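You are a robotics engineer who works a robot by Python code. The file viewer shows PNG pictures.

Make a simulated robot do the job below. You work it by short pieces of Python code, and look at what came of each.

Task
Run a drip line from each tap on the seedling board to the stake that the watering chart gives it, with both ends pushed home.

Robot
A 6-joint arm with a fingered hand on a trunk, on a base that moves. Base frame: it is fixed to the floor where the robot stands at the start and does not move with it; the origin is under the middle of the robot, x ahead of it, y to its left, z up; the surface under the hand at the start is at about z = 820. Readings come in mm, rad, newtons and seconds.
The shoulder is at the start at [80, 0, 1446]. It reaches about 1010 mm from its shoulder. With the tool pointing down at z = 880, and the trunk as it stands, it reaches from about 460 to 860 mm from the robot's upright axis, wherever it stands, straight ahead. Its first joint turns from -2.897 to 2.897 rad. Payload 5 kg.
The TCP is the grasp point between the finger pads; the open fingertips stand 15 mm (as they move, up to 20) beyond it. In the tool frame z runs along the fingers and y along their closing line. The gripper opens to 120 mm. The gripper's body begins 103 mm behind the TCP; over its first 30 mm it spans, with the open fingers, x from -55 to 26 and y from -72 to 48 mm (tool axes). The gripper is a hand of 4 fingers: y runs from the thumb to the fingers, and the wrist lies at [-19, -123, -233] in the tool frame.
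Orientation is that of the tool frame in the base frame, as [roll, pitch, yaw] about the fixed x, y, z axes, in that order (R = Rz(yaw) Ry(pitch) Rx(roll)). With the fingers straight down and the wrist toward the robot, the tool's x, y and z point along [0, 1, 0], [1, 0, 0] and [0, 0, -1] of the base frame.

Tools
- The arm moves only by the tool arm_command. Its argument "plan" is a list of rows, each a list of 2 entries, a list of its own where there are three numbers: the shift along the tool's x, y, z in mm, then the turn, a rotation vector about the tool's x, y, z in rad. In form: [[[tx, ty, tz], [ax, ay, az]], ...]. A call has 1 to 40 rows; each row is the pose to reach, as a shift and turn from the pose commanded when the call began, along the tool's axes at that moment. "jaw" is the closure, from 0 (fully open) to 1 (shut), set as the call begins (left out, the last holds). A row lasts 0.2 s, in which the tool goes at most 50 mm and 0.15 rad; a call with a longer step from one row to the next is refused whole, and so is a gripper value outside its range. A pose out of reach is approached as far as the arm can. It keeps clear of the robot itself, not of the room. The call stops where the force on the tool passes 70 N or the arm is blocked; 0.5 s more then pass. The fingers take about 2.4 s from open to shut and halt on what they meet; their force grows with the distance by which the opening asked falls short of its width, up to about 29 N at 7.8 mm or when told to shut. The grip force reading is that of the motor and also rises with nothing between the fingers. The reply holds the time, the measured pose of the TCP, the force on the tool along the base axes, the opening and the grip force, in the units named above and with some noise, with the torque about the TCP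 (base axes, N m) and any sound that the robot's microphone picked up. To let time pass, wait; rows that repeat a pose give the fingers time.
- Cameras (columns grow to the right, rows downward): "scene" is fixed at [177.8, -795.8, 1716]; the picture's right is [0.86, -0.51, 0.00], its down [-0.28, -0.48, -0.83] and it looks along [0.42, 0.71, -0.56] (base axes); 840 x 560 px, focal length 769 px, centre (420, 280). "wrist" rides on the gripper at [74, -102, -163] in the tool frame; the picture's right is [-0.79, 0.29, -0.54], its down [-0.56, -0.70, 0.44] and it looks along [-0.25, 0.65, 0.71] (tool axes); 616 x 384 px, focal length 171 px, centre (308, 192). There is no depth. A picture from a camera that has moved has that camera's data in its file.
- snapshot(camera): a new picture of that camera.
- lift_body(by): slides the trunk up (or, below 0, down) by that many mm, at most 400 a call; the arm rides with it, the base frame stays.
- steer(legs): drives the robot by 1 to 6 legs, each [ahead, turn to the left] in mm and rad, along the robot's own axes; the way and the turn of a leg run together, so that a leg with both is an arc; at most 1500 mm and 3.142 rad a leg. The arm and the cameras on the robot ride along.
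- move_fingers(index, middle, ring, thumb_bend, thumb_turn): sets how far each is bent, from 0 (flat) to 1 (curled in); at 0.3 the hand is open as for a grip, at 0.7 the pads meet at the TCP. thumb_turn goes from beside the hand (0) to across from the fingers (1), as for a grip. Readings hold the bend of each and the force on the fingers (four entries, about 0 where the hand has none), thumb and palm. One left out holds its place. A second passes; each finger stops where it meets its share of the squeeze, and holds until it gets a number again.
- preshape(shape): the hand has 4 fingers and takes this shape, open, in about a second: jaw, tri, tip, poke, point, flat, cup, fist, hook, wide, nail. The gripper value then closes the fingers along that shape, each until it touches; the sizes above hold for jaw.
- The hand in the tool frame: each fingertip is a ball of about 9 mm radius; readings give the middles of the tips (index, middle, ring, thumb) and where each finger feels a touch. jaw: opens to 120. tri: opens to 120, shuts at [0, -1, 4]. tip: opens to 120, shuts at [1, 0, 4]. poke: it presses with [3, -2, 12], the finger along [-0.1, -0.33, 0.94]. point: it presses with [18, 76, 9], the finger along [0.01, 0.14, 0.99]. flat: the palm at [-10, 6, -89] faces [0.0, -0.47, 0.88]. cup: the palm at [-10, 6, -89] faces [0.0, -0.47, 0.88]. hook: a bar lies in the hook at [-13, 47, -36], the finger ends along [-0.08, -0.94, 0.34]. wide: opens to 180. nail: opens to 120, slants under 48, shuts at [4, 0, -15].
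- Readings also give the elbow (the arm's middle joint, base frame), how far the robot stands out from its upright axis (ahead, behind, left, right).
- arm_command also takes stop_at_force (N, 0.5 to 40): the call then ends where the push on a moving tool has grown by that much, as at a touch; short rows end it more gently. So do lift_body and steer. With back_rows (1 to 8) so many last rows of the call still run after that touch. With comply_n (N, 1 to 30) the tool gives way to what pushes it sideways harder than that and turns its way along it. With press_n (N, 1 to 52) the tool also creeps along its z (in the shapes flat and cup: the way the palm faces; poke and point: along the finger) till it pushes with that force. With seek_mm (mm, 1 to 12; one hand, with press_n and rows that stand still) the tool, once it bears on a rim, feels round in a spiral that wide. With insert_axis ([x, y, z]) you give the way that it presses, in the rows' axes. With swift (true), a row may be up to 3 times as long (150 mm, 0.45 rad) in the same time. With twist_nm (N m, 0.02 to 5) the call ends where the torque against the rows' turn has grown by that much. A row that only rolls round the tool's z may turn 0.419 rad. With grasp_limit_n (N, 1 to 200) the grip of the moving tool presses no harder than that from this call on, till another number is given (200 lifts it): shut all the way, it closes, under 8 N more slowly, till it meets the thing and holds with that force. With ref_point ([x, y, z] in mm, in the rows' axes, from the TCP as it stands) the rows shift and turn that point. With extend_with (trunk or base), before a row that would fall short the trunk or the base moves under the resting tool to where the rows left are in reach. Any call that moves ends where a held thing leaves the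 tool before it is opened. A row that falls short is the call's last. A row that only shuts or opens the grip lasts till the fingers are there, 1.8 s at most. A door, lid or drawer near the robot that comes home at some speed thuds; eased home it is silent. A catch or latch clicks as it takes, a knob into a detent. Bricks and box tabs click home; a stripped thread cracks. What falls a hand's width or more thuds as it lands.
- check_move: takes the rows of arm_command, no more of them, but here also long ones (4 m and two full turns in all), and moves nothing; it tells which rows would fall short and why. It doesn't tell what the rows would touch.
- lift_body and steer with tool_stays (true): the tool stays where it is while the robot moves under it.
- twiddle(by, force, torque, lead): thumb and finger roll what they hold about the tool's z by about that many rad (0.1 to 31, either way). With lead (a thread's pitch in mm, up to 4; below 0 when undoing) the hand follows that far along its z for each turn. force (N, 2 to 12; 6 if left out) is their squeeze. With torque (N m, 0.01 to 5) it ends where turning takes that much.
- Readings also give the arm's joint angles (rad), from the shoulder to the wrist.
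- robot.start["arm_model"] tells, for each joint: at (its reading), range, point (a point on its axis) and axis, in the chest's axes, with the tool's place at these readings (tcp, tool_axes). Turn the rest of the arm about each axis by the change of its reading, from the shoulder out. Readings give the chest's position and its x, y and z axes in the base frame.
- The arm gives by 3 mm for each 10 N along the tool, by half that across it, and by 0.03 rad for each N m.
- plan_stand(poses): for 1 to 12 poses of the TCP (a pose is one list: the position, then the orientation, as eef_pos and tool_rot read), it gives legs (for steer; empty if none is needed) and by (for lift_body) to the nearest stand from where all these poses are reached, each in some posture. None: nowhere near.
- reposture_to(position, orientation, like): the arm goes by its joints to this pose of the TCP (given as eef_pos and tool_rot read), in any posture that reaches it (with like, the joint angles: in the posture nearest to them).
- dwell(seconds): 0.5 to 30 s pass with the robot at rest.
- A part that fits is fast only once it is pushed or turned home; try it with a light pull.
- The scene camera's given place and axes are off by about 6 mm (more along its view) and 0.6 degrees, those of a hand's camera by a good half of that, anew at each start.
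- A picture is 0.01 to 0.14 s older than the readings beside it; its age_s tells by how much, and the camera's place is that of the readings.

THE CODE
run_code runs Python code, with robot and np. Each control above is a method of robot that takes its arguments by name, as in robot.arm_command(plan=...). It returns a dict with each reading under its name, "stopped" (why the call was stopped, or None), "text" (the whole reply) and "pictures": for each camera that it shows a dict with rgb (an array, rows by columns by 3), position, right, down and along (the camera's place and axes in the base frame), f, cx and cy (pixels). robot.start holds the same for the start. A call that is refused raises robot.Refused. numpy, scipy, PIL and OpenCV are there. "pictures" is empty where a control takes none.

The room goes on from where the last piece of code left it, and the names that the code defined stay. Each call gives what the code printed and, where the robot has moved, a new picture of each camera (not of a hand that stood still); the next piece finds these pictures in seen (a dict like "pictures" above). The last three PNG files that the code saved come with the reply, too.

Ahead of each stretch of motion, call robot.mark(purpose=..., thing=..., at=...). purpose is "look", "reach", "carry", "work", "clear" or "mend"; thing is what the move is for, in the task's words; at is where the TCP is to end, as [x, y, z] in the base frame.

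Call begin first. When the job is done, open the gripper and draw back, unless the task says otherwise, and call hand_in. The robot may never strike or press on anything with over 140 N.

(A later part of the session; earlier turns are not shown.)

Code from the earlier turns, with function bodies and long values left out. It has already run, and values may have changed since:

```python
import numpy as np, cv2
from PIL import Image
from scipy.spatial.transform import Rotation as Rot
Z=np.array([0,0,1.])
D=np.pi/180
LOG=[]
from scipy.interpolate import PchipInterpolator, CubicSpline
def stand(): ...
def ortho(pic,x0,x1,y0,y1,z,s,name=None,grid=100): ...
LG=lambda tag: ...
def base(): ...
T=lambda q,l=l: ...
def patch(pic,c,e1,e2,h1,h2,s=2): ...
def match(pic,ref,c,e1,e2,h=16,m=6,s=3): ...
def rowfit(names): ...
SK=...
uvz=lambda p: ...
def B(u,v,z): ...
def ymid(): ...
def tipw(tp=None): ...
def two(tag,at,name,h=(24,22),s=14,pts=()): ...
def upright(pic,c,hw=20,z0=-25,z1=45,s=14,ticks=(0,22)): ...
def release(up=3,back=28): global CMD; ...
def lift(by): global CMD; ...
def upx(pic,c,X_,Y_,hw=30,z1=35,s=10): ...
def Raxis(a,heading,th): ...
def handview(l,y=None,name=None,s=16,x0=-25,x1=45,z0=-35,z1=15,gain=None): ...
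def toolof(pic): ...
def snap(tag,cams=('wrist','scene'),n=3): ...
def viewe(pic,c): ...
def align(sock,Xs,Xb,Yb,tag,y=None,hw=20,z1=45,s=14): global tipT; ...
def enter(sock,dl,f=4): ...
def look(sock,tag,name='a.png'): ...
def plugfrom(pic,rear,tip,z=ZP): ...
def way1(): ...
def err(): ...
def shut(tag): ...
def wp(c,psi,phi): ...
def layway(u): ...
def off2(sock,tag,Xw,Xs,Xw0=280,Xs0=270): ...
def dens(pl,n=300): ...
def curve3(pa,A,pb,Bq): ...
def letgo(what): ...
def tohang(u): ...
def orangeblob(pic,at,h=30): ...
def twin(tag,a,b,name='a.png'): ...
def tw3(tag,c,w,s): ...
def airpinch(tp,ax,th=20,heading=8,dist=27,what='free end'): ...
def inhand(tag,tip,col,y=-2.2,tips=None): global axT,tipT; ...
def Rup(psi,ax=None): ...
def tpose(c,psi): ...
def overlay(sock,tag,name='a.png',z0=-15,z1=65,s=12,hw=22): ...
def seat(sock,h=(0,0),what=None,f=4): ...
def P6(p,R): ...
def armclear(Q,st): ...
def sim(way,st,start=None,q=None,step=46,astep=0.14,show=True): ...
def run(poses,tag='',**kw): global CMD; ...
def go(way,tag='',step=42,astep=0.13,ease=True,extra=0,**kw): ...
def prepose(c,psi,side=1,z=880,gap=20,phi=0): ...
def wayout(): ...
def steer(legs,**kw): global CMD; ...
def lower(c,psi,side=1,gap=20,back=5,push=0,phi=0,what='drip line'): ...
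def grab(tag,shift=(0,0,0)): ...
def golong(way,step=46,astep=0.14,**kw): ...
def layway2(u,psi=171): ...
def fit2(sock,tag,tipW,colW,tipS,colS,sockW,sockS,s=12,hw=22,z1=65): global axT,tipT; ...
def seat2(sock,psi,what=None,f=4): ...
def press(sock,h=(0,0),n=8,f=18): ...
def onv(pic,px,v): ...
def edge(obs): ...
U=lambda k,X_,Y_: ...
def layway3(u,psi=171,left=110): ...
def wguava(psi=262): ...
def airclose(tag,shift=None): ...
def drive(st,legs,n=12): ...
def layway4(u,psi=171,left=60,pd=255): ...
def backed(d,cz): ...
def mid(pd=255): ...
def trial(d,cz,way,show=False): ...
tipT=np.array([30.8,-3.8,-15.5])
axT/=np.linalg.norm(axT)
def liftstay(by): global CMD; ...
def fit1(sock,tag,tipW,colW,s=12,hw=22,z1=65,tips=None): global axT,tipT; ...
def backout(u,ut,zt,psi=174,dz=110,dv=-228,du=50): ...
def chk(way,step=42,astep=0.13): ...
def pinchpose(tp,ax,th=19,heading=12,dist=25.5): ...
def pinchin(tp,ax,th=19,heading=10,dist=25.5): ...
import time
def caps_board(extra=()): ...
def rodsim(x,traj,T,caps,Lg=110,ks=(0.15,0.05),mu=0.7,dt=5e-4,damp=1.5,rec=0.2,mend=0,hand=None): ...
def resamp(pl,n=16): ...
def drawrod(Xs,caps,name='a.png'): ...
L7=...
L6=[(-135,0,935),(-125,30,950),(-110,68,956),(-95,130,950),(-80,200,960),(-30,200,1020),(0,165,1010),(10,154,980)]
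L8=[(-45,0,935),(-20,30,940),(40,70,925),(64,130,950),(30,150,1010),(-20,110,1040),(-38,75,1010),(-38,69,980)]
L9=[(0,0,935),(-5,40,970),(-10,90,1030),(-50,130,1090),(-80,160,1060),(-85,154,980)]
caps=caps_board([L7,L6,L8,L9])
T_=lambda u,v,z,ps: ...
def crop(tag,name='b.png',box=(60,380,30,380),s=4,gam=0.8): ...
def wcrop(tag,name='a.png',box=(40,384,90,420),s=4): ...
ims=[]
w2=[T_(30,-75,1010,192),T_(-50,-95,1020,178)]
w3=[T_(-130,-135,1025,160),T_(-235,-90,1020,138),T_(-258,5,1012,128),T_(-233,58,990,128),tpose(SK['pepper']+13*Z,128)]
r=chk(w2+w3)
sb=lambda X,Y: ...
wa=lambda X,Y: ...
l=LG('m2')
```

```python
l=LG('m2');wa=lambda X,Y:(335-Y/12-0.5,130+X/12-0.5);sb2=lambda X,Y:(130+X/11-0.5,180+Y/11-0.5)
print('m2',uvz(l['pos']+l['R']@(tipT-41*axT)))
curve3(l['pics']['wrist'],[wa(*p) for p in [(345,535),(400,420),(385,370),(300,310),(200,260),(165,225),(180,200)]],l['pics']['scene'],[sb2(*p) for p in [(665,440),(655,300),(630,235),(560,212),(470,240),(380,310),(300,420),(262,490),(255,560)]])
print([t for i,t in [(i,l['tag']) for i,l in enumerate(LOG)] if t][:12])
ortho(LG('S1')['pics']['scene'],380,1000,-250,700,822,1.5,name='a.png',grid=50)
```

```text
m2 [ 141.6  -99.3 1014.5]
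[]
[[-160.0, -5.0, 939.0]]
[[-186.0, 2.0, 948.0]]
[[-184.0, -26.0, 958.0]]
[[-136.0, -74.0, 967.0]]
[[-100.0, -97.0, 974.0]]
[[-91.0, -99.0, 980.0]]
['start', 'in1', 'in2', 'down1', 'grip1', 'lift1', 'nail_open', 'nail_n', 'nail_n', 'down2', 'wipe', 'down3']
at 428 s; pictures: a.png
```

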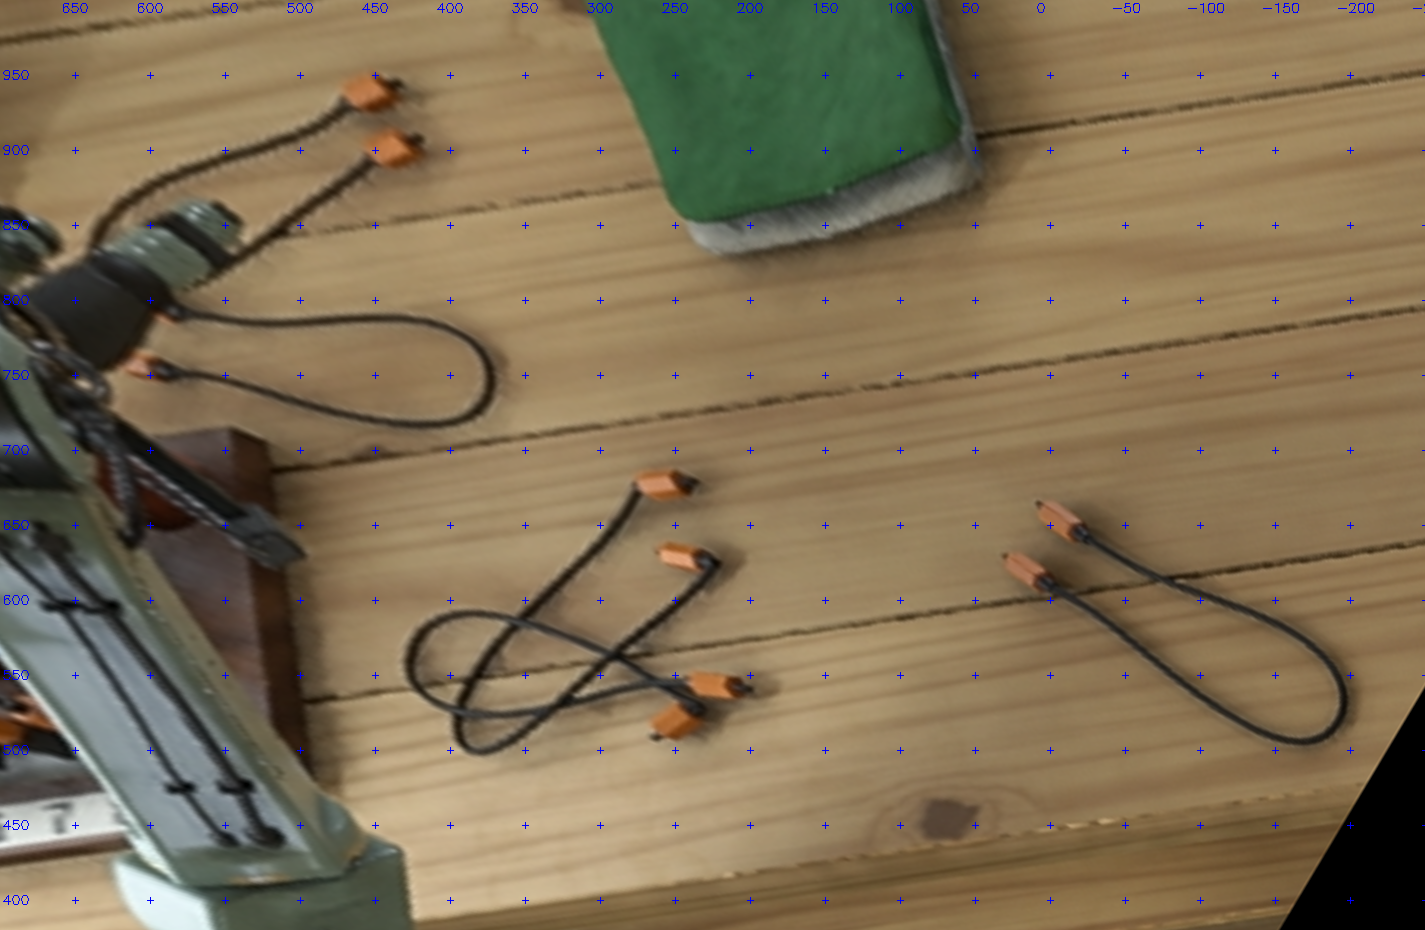

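```python
from scipy.optimize import minimize
px2=lambda X,Y:(1000-Y/1.5,700-X/1.5,0)
U0=[px2(*p) for p in [(1050,588),(1090,610),(1140,648),(1200,693),(1250,724),(1295,741),(1330,732),(1345,700),(1330,665),(1290,635),(1220,605),(1150,575),(1085,537)]]
NL=18
Ur,LU=resamp(U0,NL);print('length',LU);HL=LU/NL
e=np.diff(Ur,axis=0);ang=np.unwrap(np.arctan2(e[:,1],e[:,0]));KAP=np.diff(ang);print(np.round(KAP/D))
KAP=0.5*(KAP+KAP[::-1]);KAP=np.abs(KAP.sum())/KAP.sum()*KAP
def rmat(v):
    return Rot.from_rotvec(v).as_matrix()
def rlog(R):
    return Rot.from_matrix(R).as_rotvec()
class Rod:
    """link 0 is rigid with the tap's plug. Local z along the cable, the U bends about local y toward local x. (u,v,z) frame."""
    def __init__(s,u,az=180.,Lg=85.,fn=0.03,cs=1.,mend=200.,caps=None,z0=909.):
        s.x0=np.array([u,0,z0]);s.R0=rmat([0,0,az*D]);s.k=Lg**3/HL;s.fn=fn;s.Q=rmat(np.outer(KAP*cs,[0,1,0]));s.mend=mend;s.caps=caps;s.R=None
    def init(s,pl):
        x,_=resamp(pl,NL);t=np.diff(x,axis=0);t/=np.linalg.norm(t,axis=1)[:,None];R=[s.R0]
        for i in range(1,NL):
            a=R[-1][:,2];v=np.cross(a,t[i]);th=np.arctan2(np.linalg.norm(v),a@t[i]);R.append(rmat(v/max(np.linalg.norm(v),1e-9)*th)@R[-1])
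        s.R=np.array(R[1:]);return s
    def pts(s,R=None):
        R=s.R if R is None else R
        return s.x0+np.vstack([[0,0,0],np.cumsum(HL*np.vstack([s.R0[:,2],R[:,:,2]]),0)])
    def EG(s,d,end,edir,hold,prox):
        d=d.reshape(-1,3);R=rmat(d)@s.R;Ra=np.concatenate([s.R0[None],R[:-1]])
        ph=rlog(np.einsum('nji,njk->nik',Ra@s.Q,R));E=0.5*s.k*(ph**2).sum();tq=s.k*np.einsum('nij,nj->ni',R,ph);g=tq.copy();g[:-1]-=tq[1:]
        x=s.pts(R);F=np.zeros_like(x);F[:,2]=HL;F[-1,2]=HL/2;E+=(F[:,2]*x[:,2]).sum()
        if end is None: F[-1,2]+=s.mend;E+=s.mend*x[-1,2]
        else:
            r=x[-1]-end;E+=20*r@r;F[-1]+=40*r
            t=R[-1][:,2];c=np.clip(t@edir,-0.99999,0.99999);th=np.arccos(c);E+=0.5*s.k*s.fn*th**2;g[-1]+=-s.k*s.fn*th/np.sqrt(1-c*c)*np.cross(t,edir)
        if hold is not None: r=x-hold;E+=0.5*prox*(r*r).sum();F+=prox*r
        if s.caps is not None:
            P=s.W@x;A,AB,L2,Rr=s.near;Fp=np.zeros_like(P)
            if len(A):
                q=(((P[:,None]-A)*AB).sum(2)/L2).clip(0,1);dv=P[:,None]-A-q[...,None]*AB;dl=np.sqrt((dv*dv).sum(2))+1e-9;pen=np.maximum(Rr+3-dl,0);pen[:5]=0
                E+=10*(pen**2).sum();Fp-=20*((pen/dl)[...,None]*dv).sum(1)
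            top=np.where((P[:,1]>-62)&(P[:,1]<205)&(P[:,0]>-420)&(P[:,0]<60),835.5,821.5);pz=top-P[:,2];pv=P[:,1]+129;ins=(pz>0)&(pv>0)&(P[:,2]>750);a=ins&(pz<=pv);b=ins&(pz>pv)
            E+=10*((pz[a]**2).sum()+(pv[b]**2).sum());Fp[a,2]-=20*pz[a];Fp[b,1]+=20*pv[b];F+=s.W.T@Fp
        G=np.cumsum(F[::-1],0)[::-1][2:];g+=HL*np.cross(R[:,:,2],G)
        g=g-0.5*np.cross(d,g)+np.cross(d,np.cross(d,g))/6
        return E/s.k,g.ravel()/s.k
    def solve(s,end=None,edir=(0,0,-1),rounds=3,prox=0,it=80):
        if s.caps is not None and not hasattr(s,'W'):
            s.W=np.zeros((4*NL,NL+1))
            for i in range(NL):
                for j in range(4): s.W[4*i+j,i]=1-(j+0.5)/4;s.W[4*i+j,i+1]=(j+0.5)/4
        for k in range(rounds):
            x=s.pts()
            if s.caps is not None:
                A,Bc,Rr=s.caps;AB=Bc-A;L2=(AB**2).sum(1);q=(((x[:,None]-A)*AB).sum(2)/L2).clip(0,1);m=(np.linalg.norm(x[:,None]-A-q[...,None]*AB,axis=2)-Rr).min(0)<45;s.near=(A[m],AB[m],L2[m],Rr[m])
            r=minimize(s.EG,np.zeros(3*(NL-1)),args=(None if end is None else np.array(end,float),np.array(edir,float),x if prox else None,prox),jac=True,method='L-BFGS-B',options=dict(maxiter=it,maxcor=25))
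            s.R=rmat(r.x.reshape(-1,3))@s.R
        return s.pts()
OBS={'m3':[(-180,0,909),(-180,2,935),(-194,8,945),(-215,-20,935),(-220,-52,924),(-215,-86,907),(-197,-112,897),(-182,-123,890),(-155,-128,897),(-130,-122,918),(-110,-109,945),(-92,-97,972),(-77,-88,1004),(-63,-85,1032),(-50,-94,1058)],
'm2':[(-180,0,909),(-180,0,935),(-186,0,948),(-180,-26,958),(-136,-74,967),(-95,-98,977),(0,-110,990),(100,-90,1000),(141,-99,1012)],
'm1':[(-180,0,909),(-180,4,936),(-193,27,952),(-218,57,956),(-250,80,948),(-273,85,933),(-288,71,913),(-289,49,906),(-277,25,918),(-260,7,953),(-245,-2,987),(-235,-7,1011),(-227,-13,1035),(-223,-39,1066)],
'ab':[(-180,0,909),(-182,8,940),(-195,31,947),(-213,52,949),(-228,64,949),(-280,82,935),(-313,69,907),(-290,43,893),(-266,31,893),(-235,25,909),(-226,30,922),(-227,50,936),(-230,65,949),(-229,75,975),(-228,71,993)]}
def dist2(x,pl):
    q,_=resamp(x,120);return np.array([np.linalg.norm(q-np.array(p),axis=1).min() for p in pl])
t0=time.time()
for Lg in (70,90,120,160):
  for az in (160,200):
    out=[]
    for k,pl in OBS.items():
        r=Rod(-180,az=az,Lg=Lg).init(pl);r.solve(pl[-1],prox=3,rounds=2);x=r.solve(pl[-1]);out.append(round(float(np.sqrt((dist2(x,pl)**2).mean()))))
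    print(Lg,az,out,round(time.time()-t0,1))
```

```text
length 453.6380725493076
[-7. -3.  1.  2.  3.  6. 18. 38. 55. 40. 23.  9.  3. -1. -2. -4. -4.]
70 160 [65, 52, 77, 48] 1.6
70 200 [36, 41, 36, 47] 2.1
90 160 [69, 47, 79, 33] 3.2
90 200 [73, 52, 29, 36] 4.1
120 160 [73, 43, 39, 55] 4.8
120 200 [59, 52, 30, 57] 5.7
160 160 [82, 20, 80, 62] 6.6
160 200 [82, 58, 80, 62] 7.5
at 428 s; pictures: none, as the robot has not moved
```

```python
def score(Lg,az,cs,fn,keys=('m3','m2','m1'),ret=False):
    out=[];xs=[]
    for k in keys:
        pl=OBS[k];r=Rod(-180,az=az,Lg=Lg,cs=cs,fn=fn).init(pl);r.solve(pl[-1],prox=10,rounds=1,it=60);x=r.solve(pl[-1],rounds=3,it=100);xs.append(x);out.append(round(float(np.sqrt((dist2(x,pl)**2).mean()))))
    return (out,xs) if ret else out
t0=time.time();res=[]
for Lg in (60,80,110):
  for az in (90,135,180,225,270):
    o=score(Lg,az,1,0.02);res.append((Lg,az,o));print(Lg,az,o,round(time.time()-t0))
for Lg in (60,90,130): print('straight',Lg,score(Lg,180,0,0.02))
```

```text
60 90 [52, 52, 74] 1
60 135 [30, 54, 37] 1
60 180 [31, 56, 38] 1
60 225 [33, 49, 40] 2
60 270 [34, 48, 44] 2
80 90 [47, 44, 76] 3
80 135 [59, 47, 77] 3
80 180 [69, 51, 78] 4
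80 225 [37, 33, 38] 5
80 270 [30, 34, 45] 5
110 90 [34, 31, 41] 5
110 135 [51, 40, 26] 6
110 180 [43, 48, 15] 6
110 225 [36, 29, 18] 6
110 270 [32, 21, 30] 7
straight 60 [45, 59, 61]
straight 90 [33, 54, 29]
straight 130 [78, 24, 64]
at 428 s; pictures: none, as the robot has not moved
```

```python
for Lg in (100,120,145,180):
    print(Lg,[(az,score(Lg,az,1,0.02)) for az in (210,240,270,300,330)])
def cmp(xs,pls,name='a.png'):
    im=np.full((900,1500,3),255,np.uint8)
    f1=lambda p:(int((p[0]+400)*1.25),int(450-p[1]*1.25));f2=lambda p:(int(760+(p[0]+400)*1.25),int(880-(p[2]-640)*1.25))
    for x,pl,col in zip(xs,pls,[(255,0,0),(0,150,0),(0,0,255),(200,0,200),(0,160,160)]):
        for f in(f1,f2):
            cv2.polylines(im,[np.array([f(p) for p in x],np.int32)],False,col,2)
            for p in pl: cv2.circle(im,f(p),4,col,-1)
    Image.fromarray(im).save(name)
o,xs=score(120,250,1,0.02,ret=True);cmp(xs,[OBS[k] for k in ('m3','m2','m1')]);print([resamp(OBS[k])[1] for k in OBS])
```

```text
100 [(210, [30, 23, 23]), (240, [28, 22, 29]), (270, [28, 21, 36]), (300, [26, 21, 48]), (330, [25, 22, 60])]
120 [(210, [54, 54, 25]), (240, [49, 56, 25]), (270, [46, 31, 29]), (300, [44, 22, 30]), (330, [43, 17, 41])]
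145 [(210, [80, 58, 74]), (240, [80, 59, 81]), (270, [80, 59, 81]), (300, [80, 59, 81]), (330, [81, 56, 80])]
180 [(210, [82, 57, 81]), (240, [82, 57, 81]), (270, [83, 57, 81]), (300, [83, 55, 80]), (330, [83, 53, 80])]
[np.float64(441.10222824323176), np.float64(428.9541608378681), np.float64(425.9112256005247), np.float64(422.1834227715449)]
at 428 s; pictures: a.png
```

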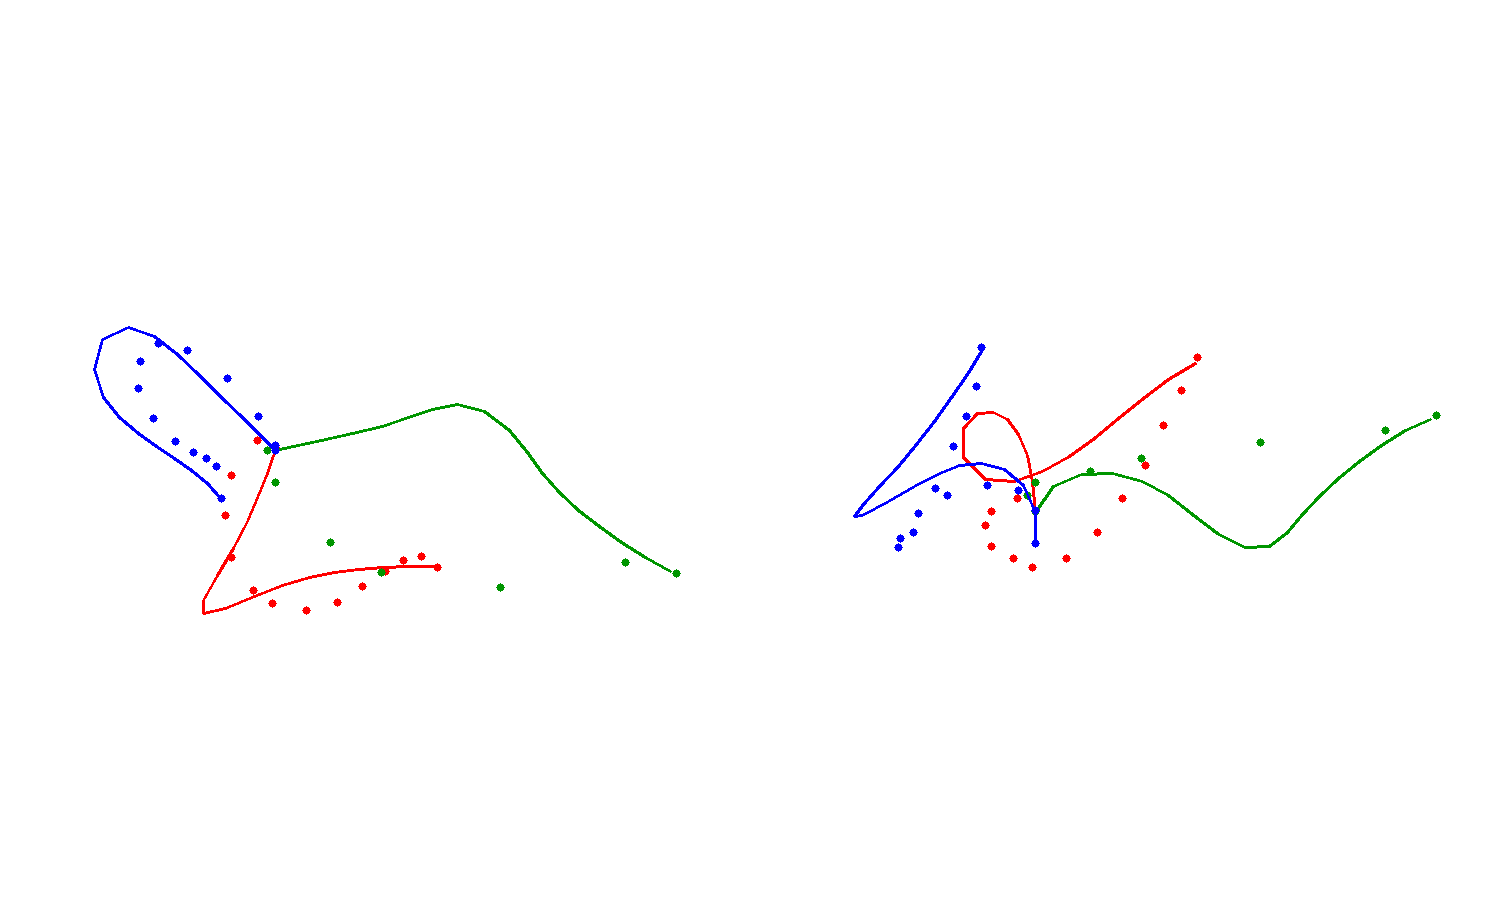

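```python
HL=438/NL
def EG(s,d,end,edir,hold,prox):
    d=d.reshape(-1,3);R=rmat(d)@s.R;Ra=np.concatenate([s.R0[None],R[:-1]])
    ph=rlog(np.einsum('nji,njk->nik',Ra@s.Q,R));kk=s.k*s.f;E=0.5*(kk*(ph**2).sum(1)).sum();tq=kk[:,None]*np.einsum('nij,nj->ni',R,ph);g=tq.copy();g[:-1]-=tq[1:]
    x=s.pts(R);F=np.zeros_like(x);F[:,2]=HL;F[-1,2]=HL/2;E+=(F[:,2]*(x[:,2]-900)).sum()
    if end is None: F[-1,2]+=s.mend;E+=s.mend*(x[-1,2]-900)
    else:
        r=x[-1]-end;E+=s.kp*r@r/2;F[-1]+=s.kp*r
        t=R[-1][:,2];c=np.clip(t@edir,-0.99999,0.99999);th=np.arccos(c);E+=0.5*s.k*s.fn*th**2;g[-1]+=-s.k*s.fn*th/np.sqrt(1-c*c)*np.cross(t,edir)
    if hold is not None: r=x-hold;E+=0.5*prox*(r*r).sum();F+=prox*r
    if s.caps is not None:
        P=s.W@x;A,AB,L2,Rr=s.near;Fp=np.zeros_like(P)
        if len(A):
            q=(((P[:,None]-A)*AB).sum(2)/L2).clip(0,1);dv=P[:,None]-A-q[...,None]*AB;dl=np.sqrt((dv*dv).sum(2))+1e-9;pen=np.maximum(Rr+3-dl,0);pen[:5]=0
            E+=20*(pen**2).sum();Fp-=40*((pen/dl)[...,None]*dv).sum(1)
        top=np.where((P[:,1]>-62)&(P[:,1]<205)&(P[:,0]>-420)&(P[:,0]<60),835.5,821.5);pz=top-P[:,2];pv=P[:,1]+129;ins=(pz>0)&(pv>0)&(P[:,2]>750);a=ins&(pz<=pv);b=ins&(pz>pv)
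        E+=20*((pz[a]**2).sum()+(pv[b]**2).sum());Fp[a,2]-=40*pz[a];Fp[b,1]+=40*pv[b];F+=s.W.T@Fp
    G=np.cumsum(F[::-1],0)[::-1][2:];g+=HL*np.cross(R[:,:,2],G)
    g=g-0.5*np.cross(d,g)+np.cross(d,np.cross(d,g))/6
    return E/2e4,g.ravel()/2e4
Rod.EG=EG;Rod.kp=25.
def mk(P,u=-180,caps=None):
    r=Rod(u,az=P['az'],Lg=P['Lg'],cs=P['cs'],fn=P['fn'],caps=caps);r.f=np.ones(NL-1);r.f[0]=P['f0'];r.f[1]=P['f1'];return r
OBS['m2']=[(-180,0,909),(-180,0,935),(-182,-4,948),(-178,-26,958),(-136,-74,967),(-95,-98,977),(0,-125,990),(100,-95,1000),(141,-99,1012)]
USE={'m3':slice(None),'m2':slice(0,6),'m1':slice(None),'ab':slice(None)}
def score(P,keys=('m3','m2','m1','ab'),ret=False):
    out=[];xs=[]
    for k in keys:
        pl=OBS[k];r=mk(P).init(pl);r.solve(pl[-1],prox=10,rounds=1,it=50);x=r.solve(pl[-1],rounds=2,it=110);xs.append(x);out.append(float(np.sqrt((dist2(x,pl[USE[k]])**2).mean())))
    return (out,xs) if ret else out
rng=np.random.default_rng(0);RES=[];t0=time.time()
while time.time()-t0<100:
    P=dict(Lg=rng.uniform(80,220),az=rng.uniform(90,330),cs=rng.choice([1,1,0.7,0.4,0]),fn=np.exp(rng.uniform(-6,-2.5)),f0=np.exp(rng.uniform(-3.5,0)),f1=rng.choice([1,0.4]))
    o=score(P);RES.append((np.mean(o),P,o))
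RES.sort(key=lambda r:r[0]);print(len(RES))
for r in RES[:12]: print(round(r[0],1),{k:round(float(v),3) for k,v in r[1].items()},np.round(r[2]))
```

```text
112
20.2 {'Lg': 107.178, 'az': 216.245, 'cs': 0.4, 'fn': 0.003, 'f0': 0.939, 'f1': 0.4} [18.  6. 26. 31.]
25.1 {'Lg': 130.536, 'az': 228.458, 'cs': 0.4, 'fn': 0.009, 'f0': 0.281, 'f1': 0.4} [32. 10. 30. 29.]
28.5 {'Lg': 134.793, 'az': 107.698, 'cs': 0.7, 'fn': 0.011, 'f0': 0.133, 'f1': 1.0} [16. 47. 23. 28.]
30.4 {'Lg': 107.903, 'az': 193.744, 'cs': 0.7, 'fn': 0.005, 'f0': 0.463, 'f1': 0.4} [17. 52. 22. 31.]
31.4 {'Lg': 123.24, 'az': 154.761, 'cs': 0.7, 'fn': 0.054, 'f0': 0.18, 'f1': 0.4} [21. 51. 24. 29.]
32.7 {'Lg': 97.83, 'az': 264.27, 'cs': 1.0, 'fn': 0.005, 'f0': 0.619, 'f1': 1.0} [30. 16. 47. 38.]
33.2 {'Lg': 105.612, 'az': 321.125, 'cs': 1.0, 'fn': 0.013, 'f0': 0.521, 'f1': 0.4} [26. 20. 58. 29.]
34.2 {'Lg': 139.532, 'az': 238.851, 'cs': 1.0, 'fn': 0.069, 'f0': 0.151, 'f1': 0.4} [40. 21. 30. 46.]
34.3 {'Lg': 133.715, 'az': 329.33, 'cs': 0.0, 'fn': 0.027, 'f0': 0.294, 'f1': 0.4} [45. 19. 35. 37.]
34.5 {'Lg': 178.22, 'az': 160.542, 'cs': 1.0, 'fn': 0.018, 'f0': 0.042, 'f1': 0.4} [30. 56. 24. 28.]
36.1 {'Lg': 151.786, 'az': 312.985, 'cs': 1.0, 'fn': 0.047, 'f0': 0.038, 'f1': 1.0} [24. 42. 53. 26.]
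36.3 {'Lg': 117.056, 'az': 296.946, 'cs': 1.0, 'fn': 0.026, 'f0': 0.221, 'f1': 1.0} [26. 21. 52. 46.]
at 428 s; pictures: none, as the robot has not moved
```

```python
t0=time.time()
while time.time()-t0<150:
    RES.sort(key=lambda r:r[0]);b=RES[rng.integers(0,4)][1]
    P=dict(Lg=b['Lg']*np.exp(rng.normal()*0.08),az=b['az']+rng.normal()*18,cs=float(np.clip(b['cs']+rng.normal()*0.12,0,1)),fn=b['fn']*np.exp(rng.normal()*0.6),f0=min(1,b['f0']*np.exp(rng.normal()*0.3)),f1=min(1,b['f1']*np.exp(rng.normal()*0.3)))
    o=score(P);RES.append((np.mean(o),P,o))
RES.sort(key=lambda r:r[0]);print(len(RES))
for r in RES[:8]: print(round(r[0],1),{k:round(float(v),3) for k,v in r[1].items()},np.round(r[2]))
o,xs=score(RES[0][1],ret=True);cmp(xs,[OBS[k] for k in ('m3','m2','m1','ab')])
```

```text
394
19.0 {'Lg': 105.915, 'az': 204.143, 'cs': 0.549, 'fn': 0.005, 'f0': 1.0, 'f1': 0.312} [14.  7. 24. 31.]
19.1 {'Lg': 122.921, 'az': 202.219, 'cs': 0.47, 'fn': 0.001, 'f0': 0.652, 'f1': 0.213} [16.  7. 25. 29.]
19.4 {'Lg': 119.993, 'az': 211.837, 'cs': 0.449, 'fn': 0.001, 'f0': 0.842, 'f1': 0.196} [13.  7. 28. 30.]
19.6 {'Lg': 116.028, 'az': 199.511, 'cs': 0.541, 'fn': 0.001, 'f0': 0.434, 'f1': 0.265} [13. 10. 26. 30.]
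19.6 {'Lg': 108.675, 'az': 214.969, 'cs': 0.463, 'fn': 0.005, 'f0': 1.0, 'f1': 0.299} [15.  7. 26. 31.]
19.8 {'Lg': 121.078, 'az': 204.294, 'cs': 0.662, 'fn': 0.0, 'f0': 0.369, 'f1': 0.285} [18.  7. 23. 30.]
19.8 {'Lg': 118.382, 'az': 204.443, 'cs': 0.437, 'fn': 0.001, 'f0': 0.519, 'f1': 0.225} [12.  9. 28. 30.]
19.9 {'Lg': 119.384, 'az': 213.625, 'cs': 0.408, 'fn': 0.001, 'f0': 0.765, 'f1': 0.241} [17.  6. 27. 30.]
at 428 s; pictures: a.png
```

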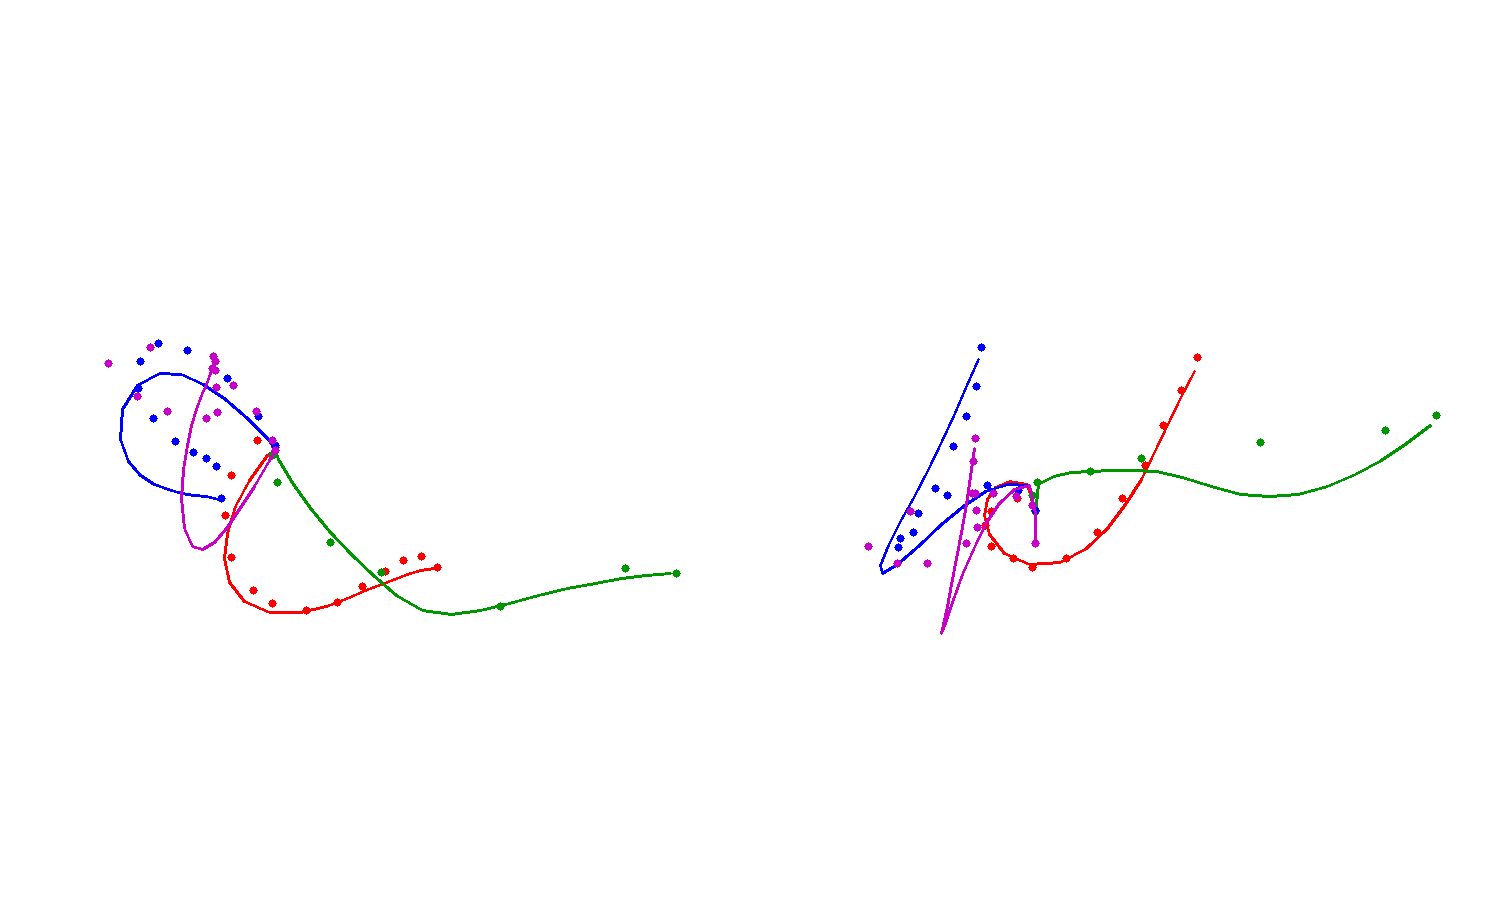

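```python
Rod.kp=80.
def follow(r,pts,step=9,prox=2.5,rec=5,settle=10):
    pts=np.array([r.pts()[-1]]+list(pts),float);q,Lp=resamp(pts,2) if False else (None,0)
    s=np.r_[0,np.cumsum(np.linalg.norm(np.diff(pts,axis=0),axis=1))+1e-6*np.arange(1,len(pts))];f=PchipInterpolator(s,pts);Xs=[r.pts()]
    for i,p in enumerate(f(np.linspace(0,s[-1],int(s[-1]/step)+2))[1:]):
        x=r.solve(p,rounds=2,prox=prox,it=25)
        if i%rec==0: Xs.append(x)
    for k in range(settle): x=r.solve(pts[-1],rounds=1,prox=prox,it=25)
    Xs.append(x);return Xs
def drawrod(Xs,caps,name=None,sc=1.0):
    W_=int(620*sc);H=int(560*sc);im=np.full((H,2*W_,3),255,np.uint8);A,Bc,Rr=caps
    f1=lambda p:(int((p[0]+480)*sc),int((300-p[1])*sc));f2=lambda p:(int(W_+(p[0]+480)*sc),int((1200-p[2])*sc))
    for o in (True,False):
        for a,b,r in zip(A,Bc,Rr):
            if (r>12)==o:
                for f in(f1,f2): cv2.line(im,f(a),f(b),(220,220,220) if r>12 else (160,160,160),max(1,int(2*r*sc)))
    for i,x in enumerate(Xs):
        k=i/max(len(Xs)-1,1);col=(int(255*k),int(160*(1-abs(2*k-1))),int(255*(1-k)))
        for f in(f1,f2): cv2.polylines(im,[np.array([f(p) for p in x],np.int32)],False,col,3 if i==len(Xs)-1 else 1)
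    cv2.line(im,f1([-480,-127]),f1([120,-127]),(0,0,0),1)
    if name: Image.fromarray(im).save(name)
    return im
PB=RES[0][1];t0=time.time();ims=[]
hangpl=[(-180,0,909),(-182,2,928),(-245,4,926),(-294,-21,910),(-322,-48,902),(-335,-85,885),(-327,-117,853),(-313,-132,822),(-304,-141,754),(-296,-153,699)]
for P in (RES[0][1],RES[5][1]):
    r=mk(P,caps=caps).init(hangpl);r.solve(hangpl[-1],prox=10,rounds=2)
    Xs=follow(r,[(-296,-176,715),(-285,-180,880),(-190,-165,1015),(-50,-115,1090),(-70,-35,1108),(-165,30,1078),(-222,64,1028),(-228,69,995)]);ims.append(drawrod(Xs,caps));print(time.time()-t0)
Image.fromarray(np.vstack(ims)).save('a.png')
```

```text
7.626367092132568
15.645500421524048
at 428 s; pictures: a.png
```

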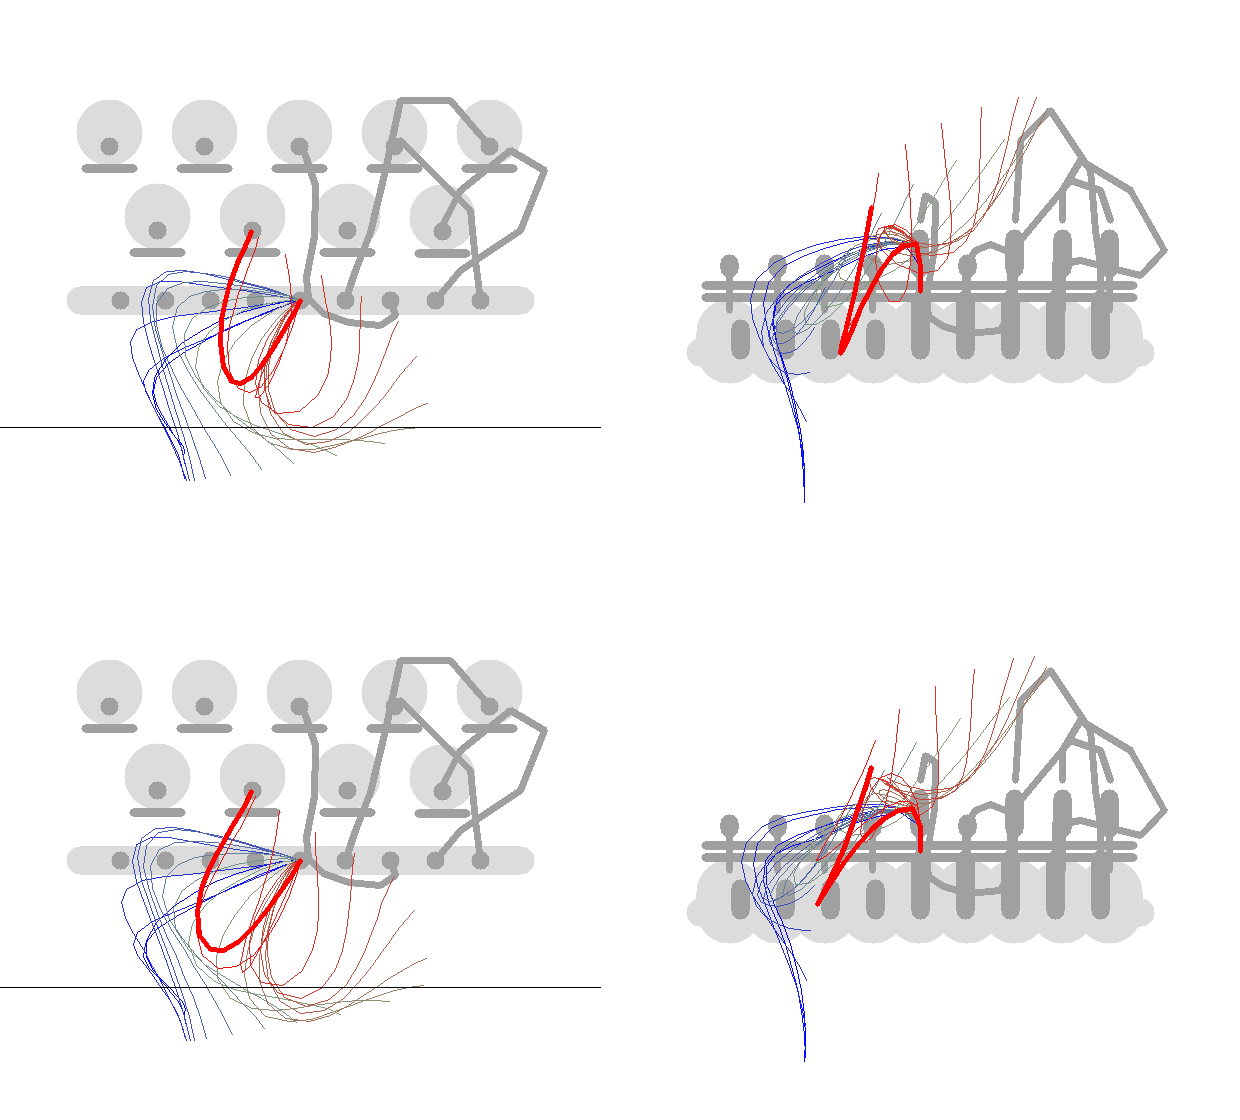

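```python
def fromm3(P):
    r=mk(P,caps=caps).init(OBS['m3']);r.solve(OBS['m3'][-1],prox=10,rounds=2);r.solve(OBS['m3'][-1],prox=1,rounds=3);return r
END=[(-228,69,1015),(-228,69,990)]
cands={'left low':[(-200,-150,1000),(-400,-80,980),(-470,40,1030),(-340,60,1030)],
'left back':[(-200,-150,1060),(-420,-60,1080),(-430,150,1080),(-300,190,1050),(-240,110,1030)],
'high':[(-120,-60,1200),(-180,60,1270),(-120,180,1200),(-180,130,1070)],
'back':[(0,-30,1100),(20,100,1140),(-100,200,1140),(-220,170,1080)]}
ims=[];t0=time.time()
for k,pts in cands.items():
    r=fromm3(PB);Xs=follow(r,pts+END,step=12,rec=6);im=drawrod(Xs,caps,sc=0.62);cv2.putText(im,k,(10,20),0,0.6,(0,0,0),1);ims.append(im);print(k,time.time()-t0)
Image.fromarray(np.vstack([np.hstack(ims[:2]),np.hstack(ims[2:])])).save('a.png')
```

```text
left low 5.845229625701904
left back 13.52763032913208
high 19.37041187286377
back 24.6532461643219
at 428 s; pictures: a.png
```

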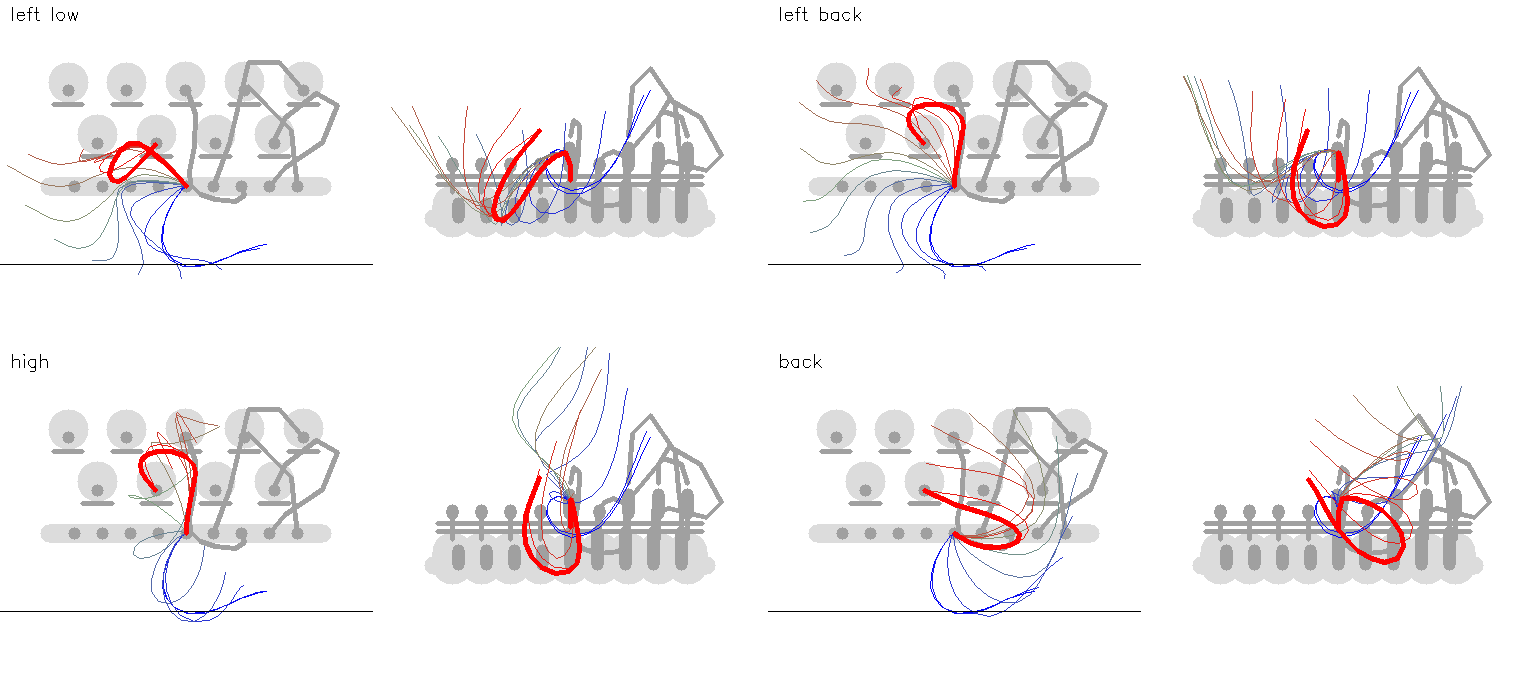

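```python
def caps2(extra=()):
    A,Bc,Rr=caps_board(extra);A,Bc,Rr=list(A),list(Bc),list(Rr)
    for s in ('papaya','pepper','ginger','mint','coffee','cacao','mango','lime','guava'):
        u,v,z=uvz(SK[s])
        for dv,hw in((-20,14),(0,24),(20,14)): A.append([u-hw,v+14+dv,885]);Bc.append([u+hw,v+14+dv,885]);Rr.append(12.5)
    return np.array(A,float),np.array(Bc,float),np.array(Rr,float)
caps=caps2([L7,L6,L8,L9])
ENS=[RES[0][1],RES[5][1],dict(RES[0][1],az=150),dict(RES[0][1],Lg=95,az=230)]
cands={'a':[(-130,-30,1180),(-230,110,1215),(-250,175,1140),(-240,125,1045)],
'b':[(-120,-30,1200),(-170,110,1230),(-200,190,1140),(-220,130,1045)],
'c':[(-150,-30,1130),(-270,110,1150),(-270,190,1100),(-240,130,1035)]}
rowsI=[];t0=time.time()
for k,pts in cands.items():
    ims=[]
    for P in ENS:
        r=fromm3(P);Xs=follow(r,pts+END,step=13,rec=7);im=drawrod(Xs,caps,sc=0.8)[30:400,90:400].copy();cv2.putText(im,k,(10,20),0,0.6,(0,0,0),1);ims.append(im)
    rowsI.append(np.hstack(ims));print(k,time.time()-t0)
Image.fromarray(np.vstack(rowsI)).save('a.png')
```

```text
a 15.608666181564331
b 34.73648142814636
c 53.9656617641449
at 428 s; pictures: a.png
```

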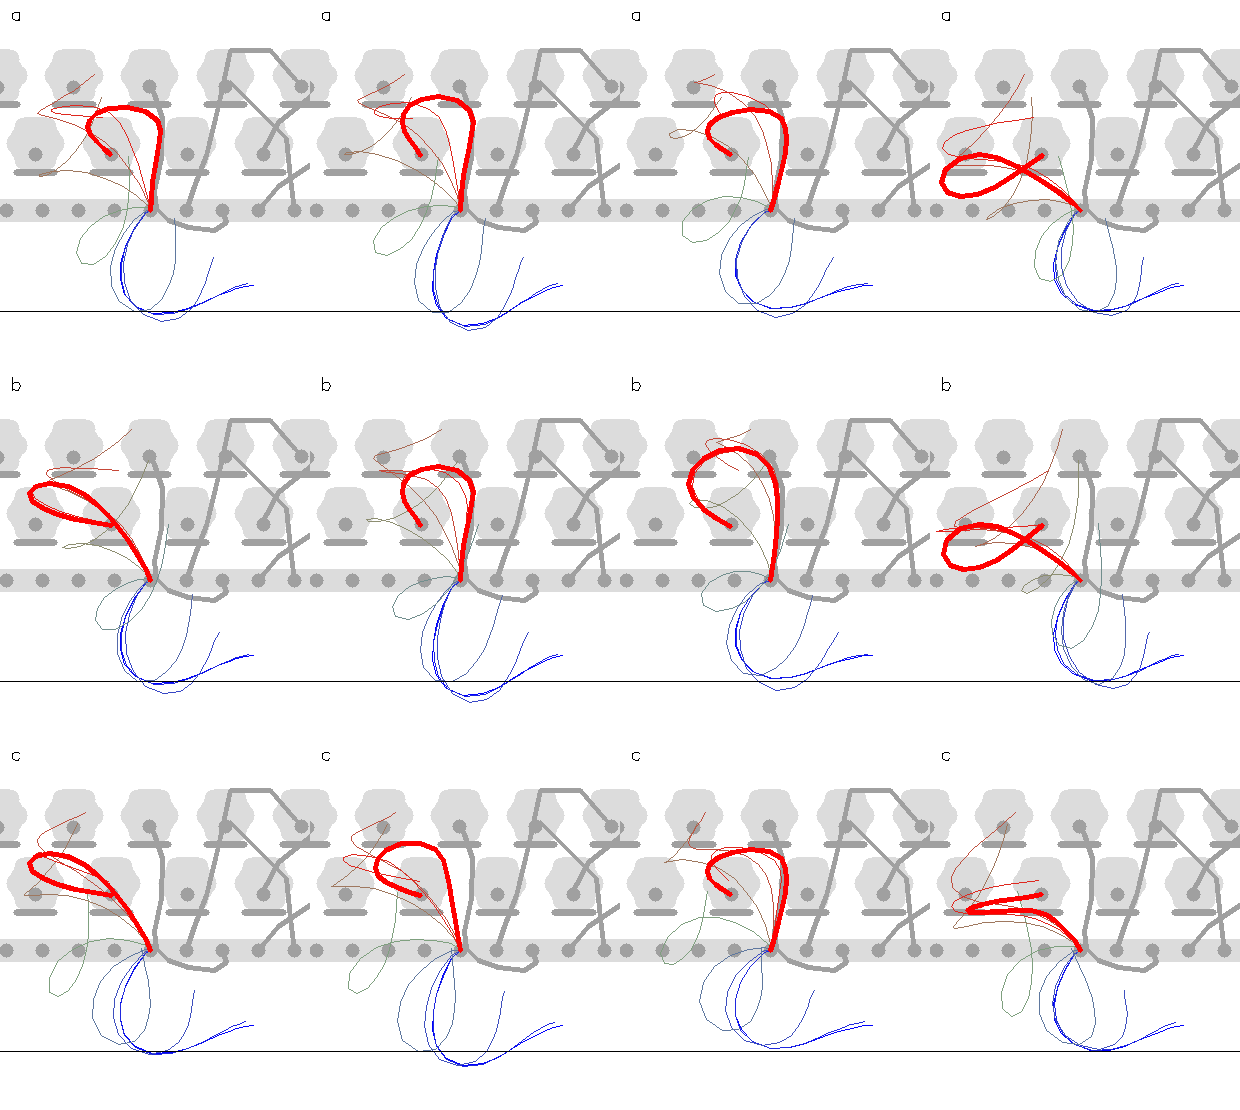

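```python
cands={'d':[(-210,-90,1160),(-340,40,1200),(-320,170,1170),(-262,170,1080),(-235,105,1020)],
'e':[(-170,-70,1190),(-290,70,1240),(-280,190,1180),(-245,170,1080),(-232,105,1020)]}
rowsI=[];t0=time.time()
for k,pts in cands.items():
    ims=[]
    for P in ENS:
        r=fromm3(P);Xs=follow(r,pts+END[1:],step=13,rec=5);im=drawrod(Xs,caps,sc=0.8)[30:400,70:380].copy();cv2.putText(im,k,(10,20),0,0.6,(0,0,0),1);ims.append(im)
        print(k,[(x[-3]-x[-1]).round().astype(int).tolist() for x in Xs])
    rowsI.append(np.hstack(ims))
Image.fromarray(np.vstack(rowsI)).save('a.png')
```

```text
d [[-20, -5, -44], [-16, -5, -46], [-4, -6, -48], [2, -9, -48], [3, -12, -47], [4, -16, -46], [2, -18, -45], [-2, -16, -46], [-3, -20, -44], [-3, -13, -47], [-13, -7, -46], [-17, -6, -45], [-15, 11, -45], [-17, 17, -42]]
d [[-22, -7, -43], [-17, -7, -45], [-6, -8, -48], [-1, -10, -48], [-1, -11, -47], [0, -13, -47], [0, -13, -47], [-1, -11, -47], [0, -15, -46], [2, -10, -48], [-8, -8, -47], [-13, -7, -46], [-15, 10, -45], [-14, 19, -42]]
d [[-21, -3, -44], [-17, -2, -45], [-7, -4, -48], [-1, -7, -48], [0, -9, -48], [1, -12, -47], [1, -12, -47], [-1, -11, -47], [0, -15, -46], [3, -9, -48], [-2, -4, -48], [-16, 6, -45], [-28, 28, -29], [1, 36, -32]]
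d [[-19, -4, -45], [-14, -4, -47], [0, -5, -48], [7, -7, -48], [9, -11, -47], [10, -17, -44], [7, -22, -43], [0, -22, -44], [-4, -25, -42], [-6, -18, -45], [-18, -11, -44], [-27, 1, -41], [-35, 22, -25], [-44, 9, -18]]
e [[-20, -5, -44], [-17, -5, -45], [-6, -8, -48], [-1, -13, -47], [1, -17, -45], [2, -22, -43], [-2, -24, -43], [-8, -20, -44], [-8, -21, -43], [-7, -12, -47], [-11, -1, -47], [-6, 12, -47], [-9, 25, -41], [-17, 20, -41]]
e [[-22, -7, -43], [-18, -7, -45], [-8, -9, -47], [-3, -14, -47], [-3, -16, -46], [-3, -19, -44], [-5, -18, -45], [-6, -14, -46], [-4, -16, -46], [-1, -8, -48], [-2, 1, -49], [-3, 9, -48], [-9, 22, -42], [-14, 20, -42]]
e [[-21, -3, -44], [-18, -3, -45], [-9, -5, -48], [-3, -11, -47], [-2, -16, -46], [-2, -20, -44], [-6, -18, -45], [-8, -14, -46], [-4, -15, -46], [2, -8, -48], [-3, 2, -49], [-22, 13, -41], [-28, 31, -25], [0, 36, -32]]
e [[-19, -4, -45], [-14, -4, -46], [-3, -6, -48], [4, -10, -47], [7, -15, -46], [8, -22, -42], [4, -27, -40], [-5, -27, -40], [-9, -28, -39], [-13, -18, -43], [-17, -6, -45], [-29, 1, -39], [-20, 16, -42], [-17, 20, -41]]
at 428 s; pictures: a.png
```

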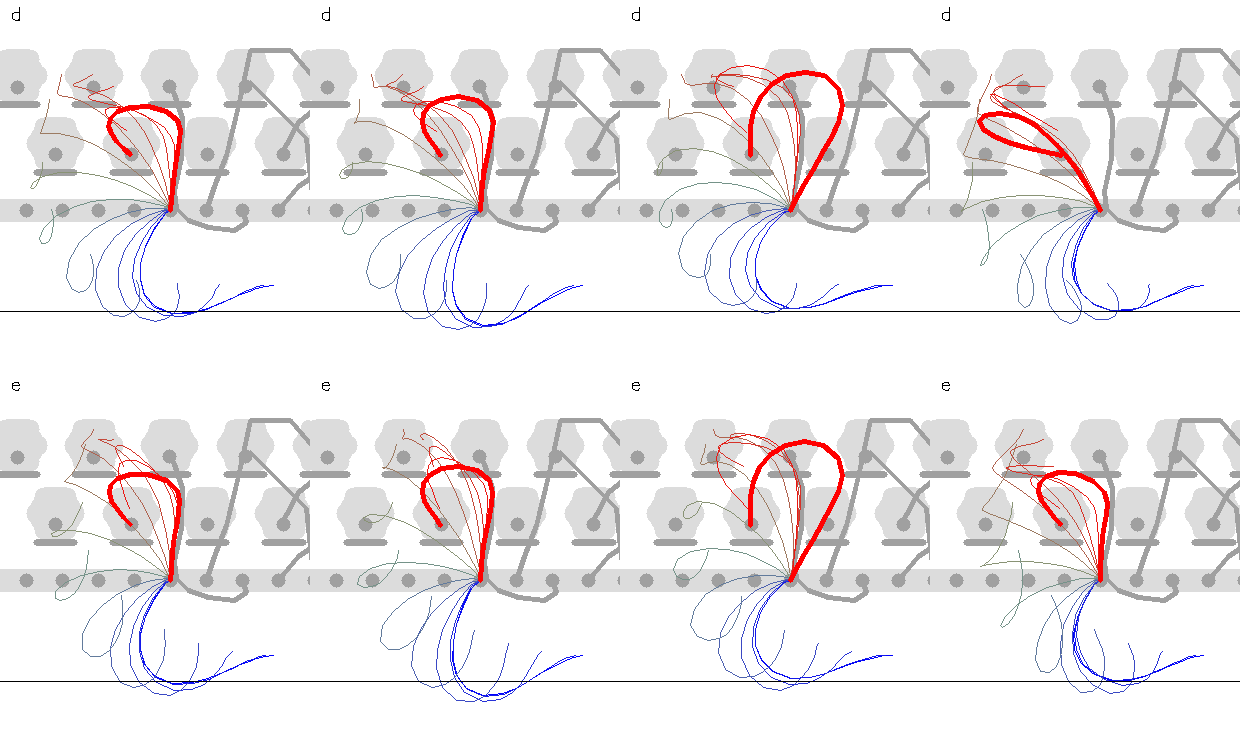

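```python
C_=lambda u,v,z,ps:tpose(B(u,v,z-41),ps)
we=[C_(-170,-70,1190,175),C_(-290,70,1240,171),C_(-280,190,1180,171),C_(-258,182,1115,171)]
we2=[C_(-242,160,1068,171),C_(-232,105,1022,171),tpose(SK['pepper']+14*Z,171)]
t=sim(we+we2,stand());r=chk(we+we2);assert 'every row' in r['text']
robot.mark(purpose='carry',thing='drip line from tap 5 to the pepper stake',at=[float(v) for v in we2[-1][0]])
go(we,step=36)
snap('m4');crop('m4',box=(0,320,30,380));wcrop('m4',box=(0,384,60,400))
```

```text
rows 18 margin 0.17 maxjump 0.17 elbow z 856 wrist z 1086 end q [-0.44, 0.59, 0.0, 1.68, -0.0, -1.0, -1.23]
   clearance 112 [-167.  -96. 1121.]
every row is in reach
fingertips at the last pose, as now bent (base frame): [[534.0, 798.0, 981.0], [489.0, 790.0, 1019.0], [490.0, 785.0, 1042.0], [529.0, 773.0, 984.0]]
rows 18 margin 0.16 maxjump 0.14 elbow z 854 wrist z 1163 end q [-0.41, 1.01, 0.0, 1.21, 0.03, -0.94, -1.25]
t 431.6 pos [ 653.6  832.1 1095.1] psi,phi 171.0 -64.9 F [-0.1, 0.3, -0.9] T [-0.02, -0.03, 0.01] w 2.4 gf 28.5 ff [28.9, 0.0, 0.1, 0.0, 28.0, 0.1] stopped None
  tips [5.5, 9.7, -13.4] [1.8, -14.9, -15.2] q [-0.41, 1.005, 0.0, 1.211, 0.033, -0.934, -1.255] chest z 1211.8
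  | touch: [[2.6, 3.8, -9.1], -, -, [2.7, -9.3, -9.1]]
  | joints allow a turn about the tool's z of: [1.92, -1.047]
  err [-0.4  0.7 -0.1] [-0.2  0.   0.2]
at 432 s; pictures: scene, wrist, b.png, a.png
```

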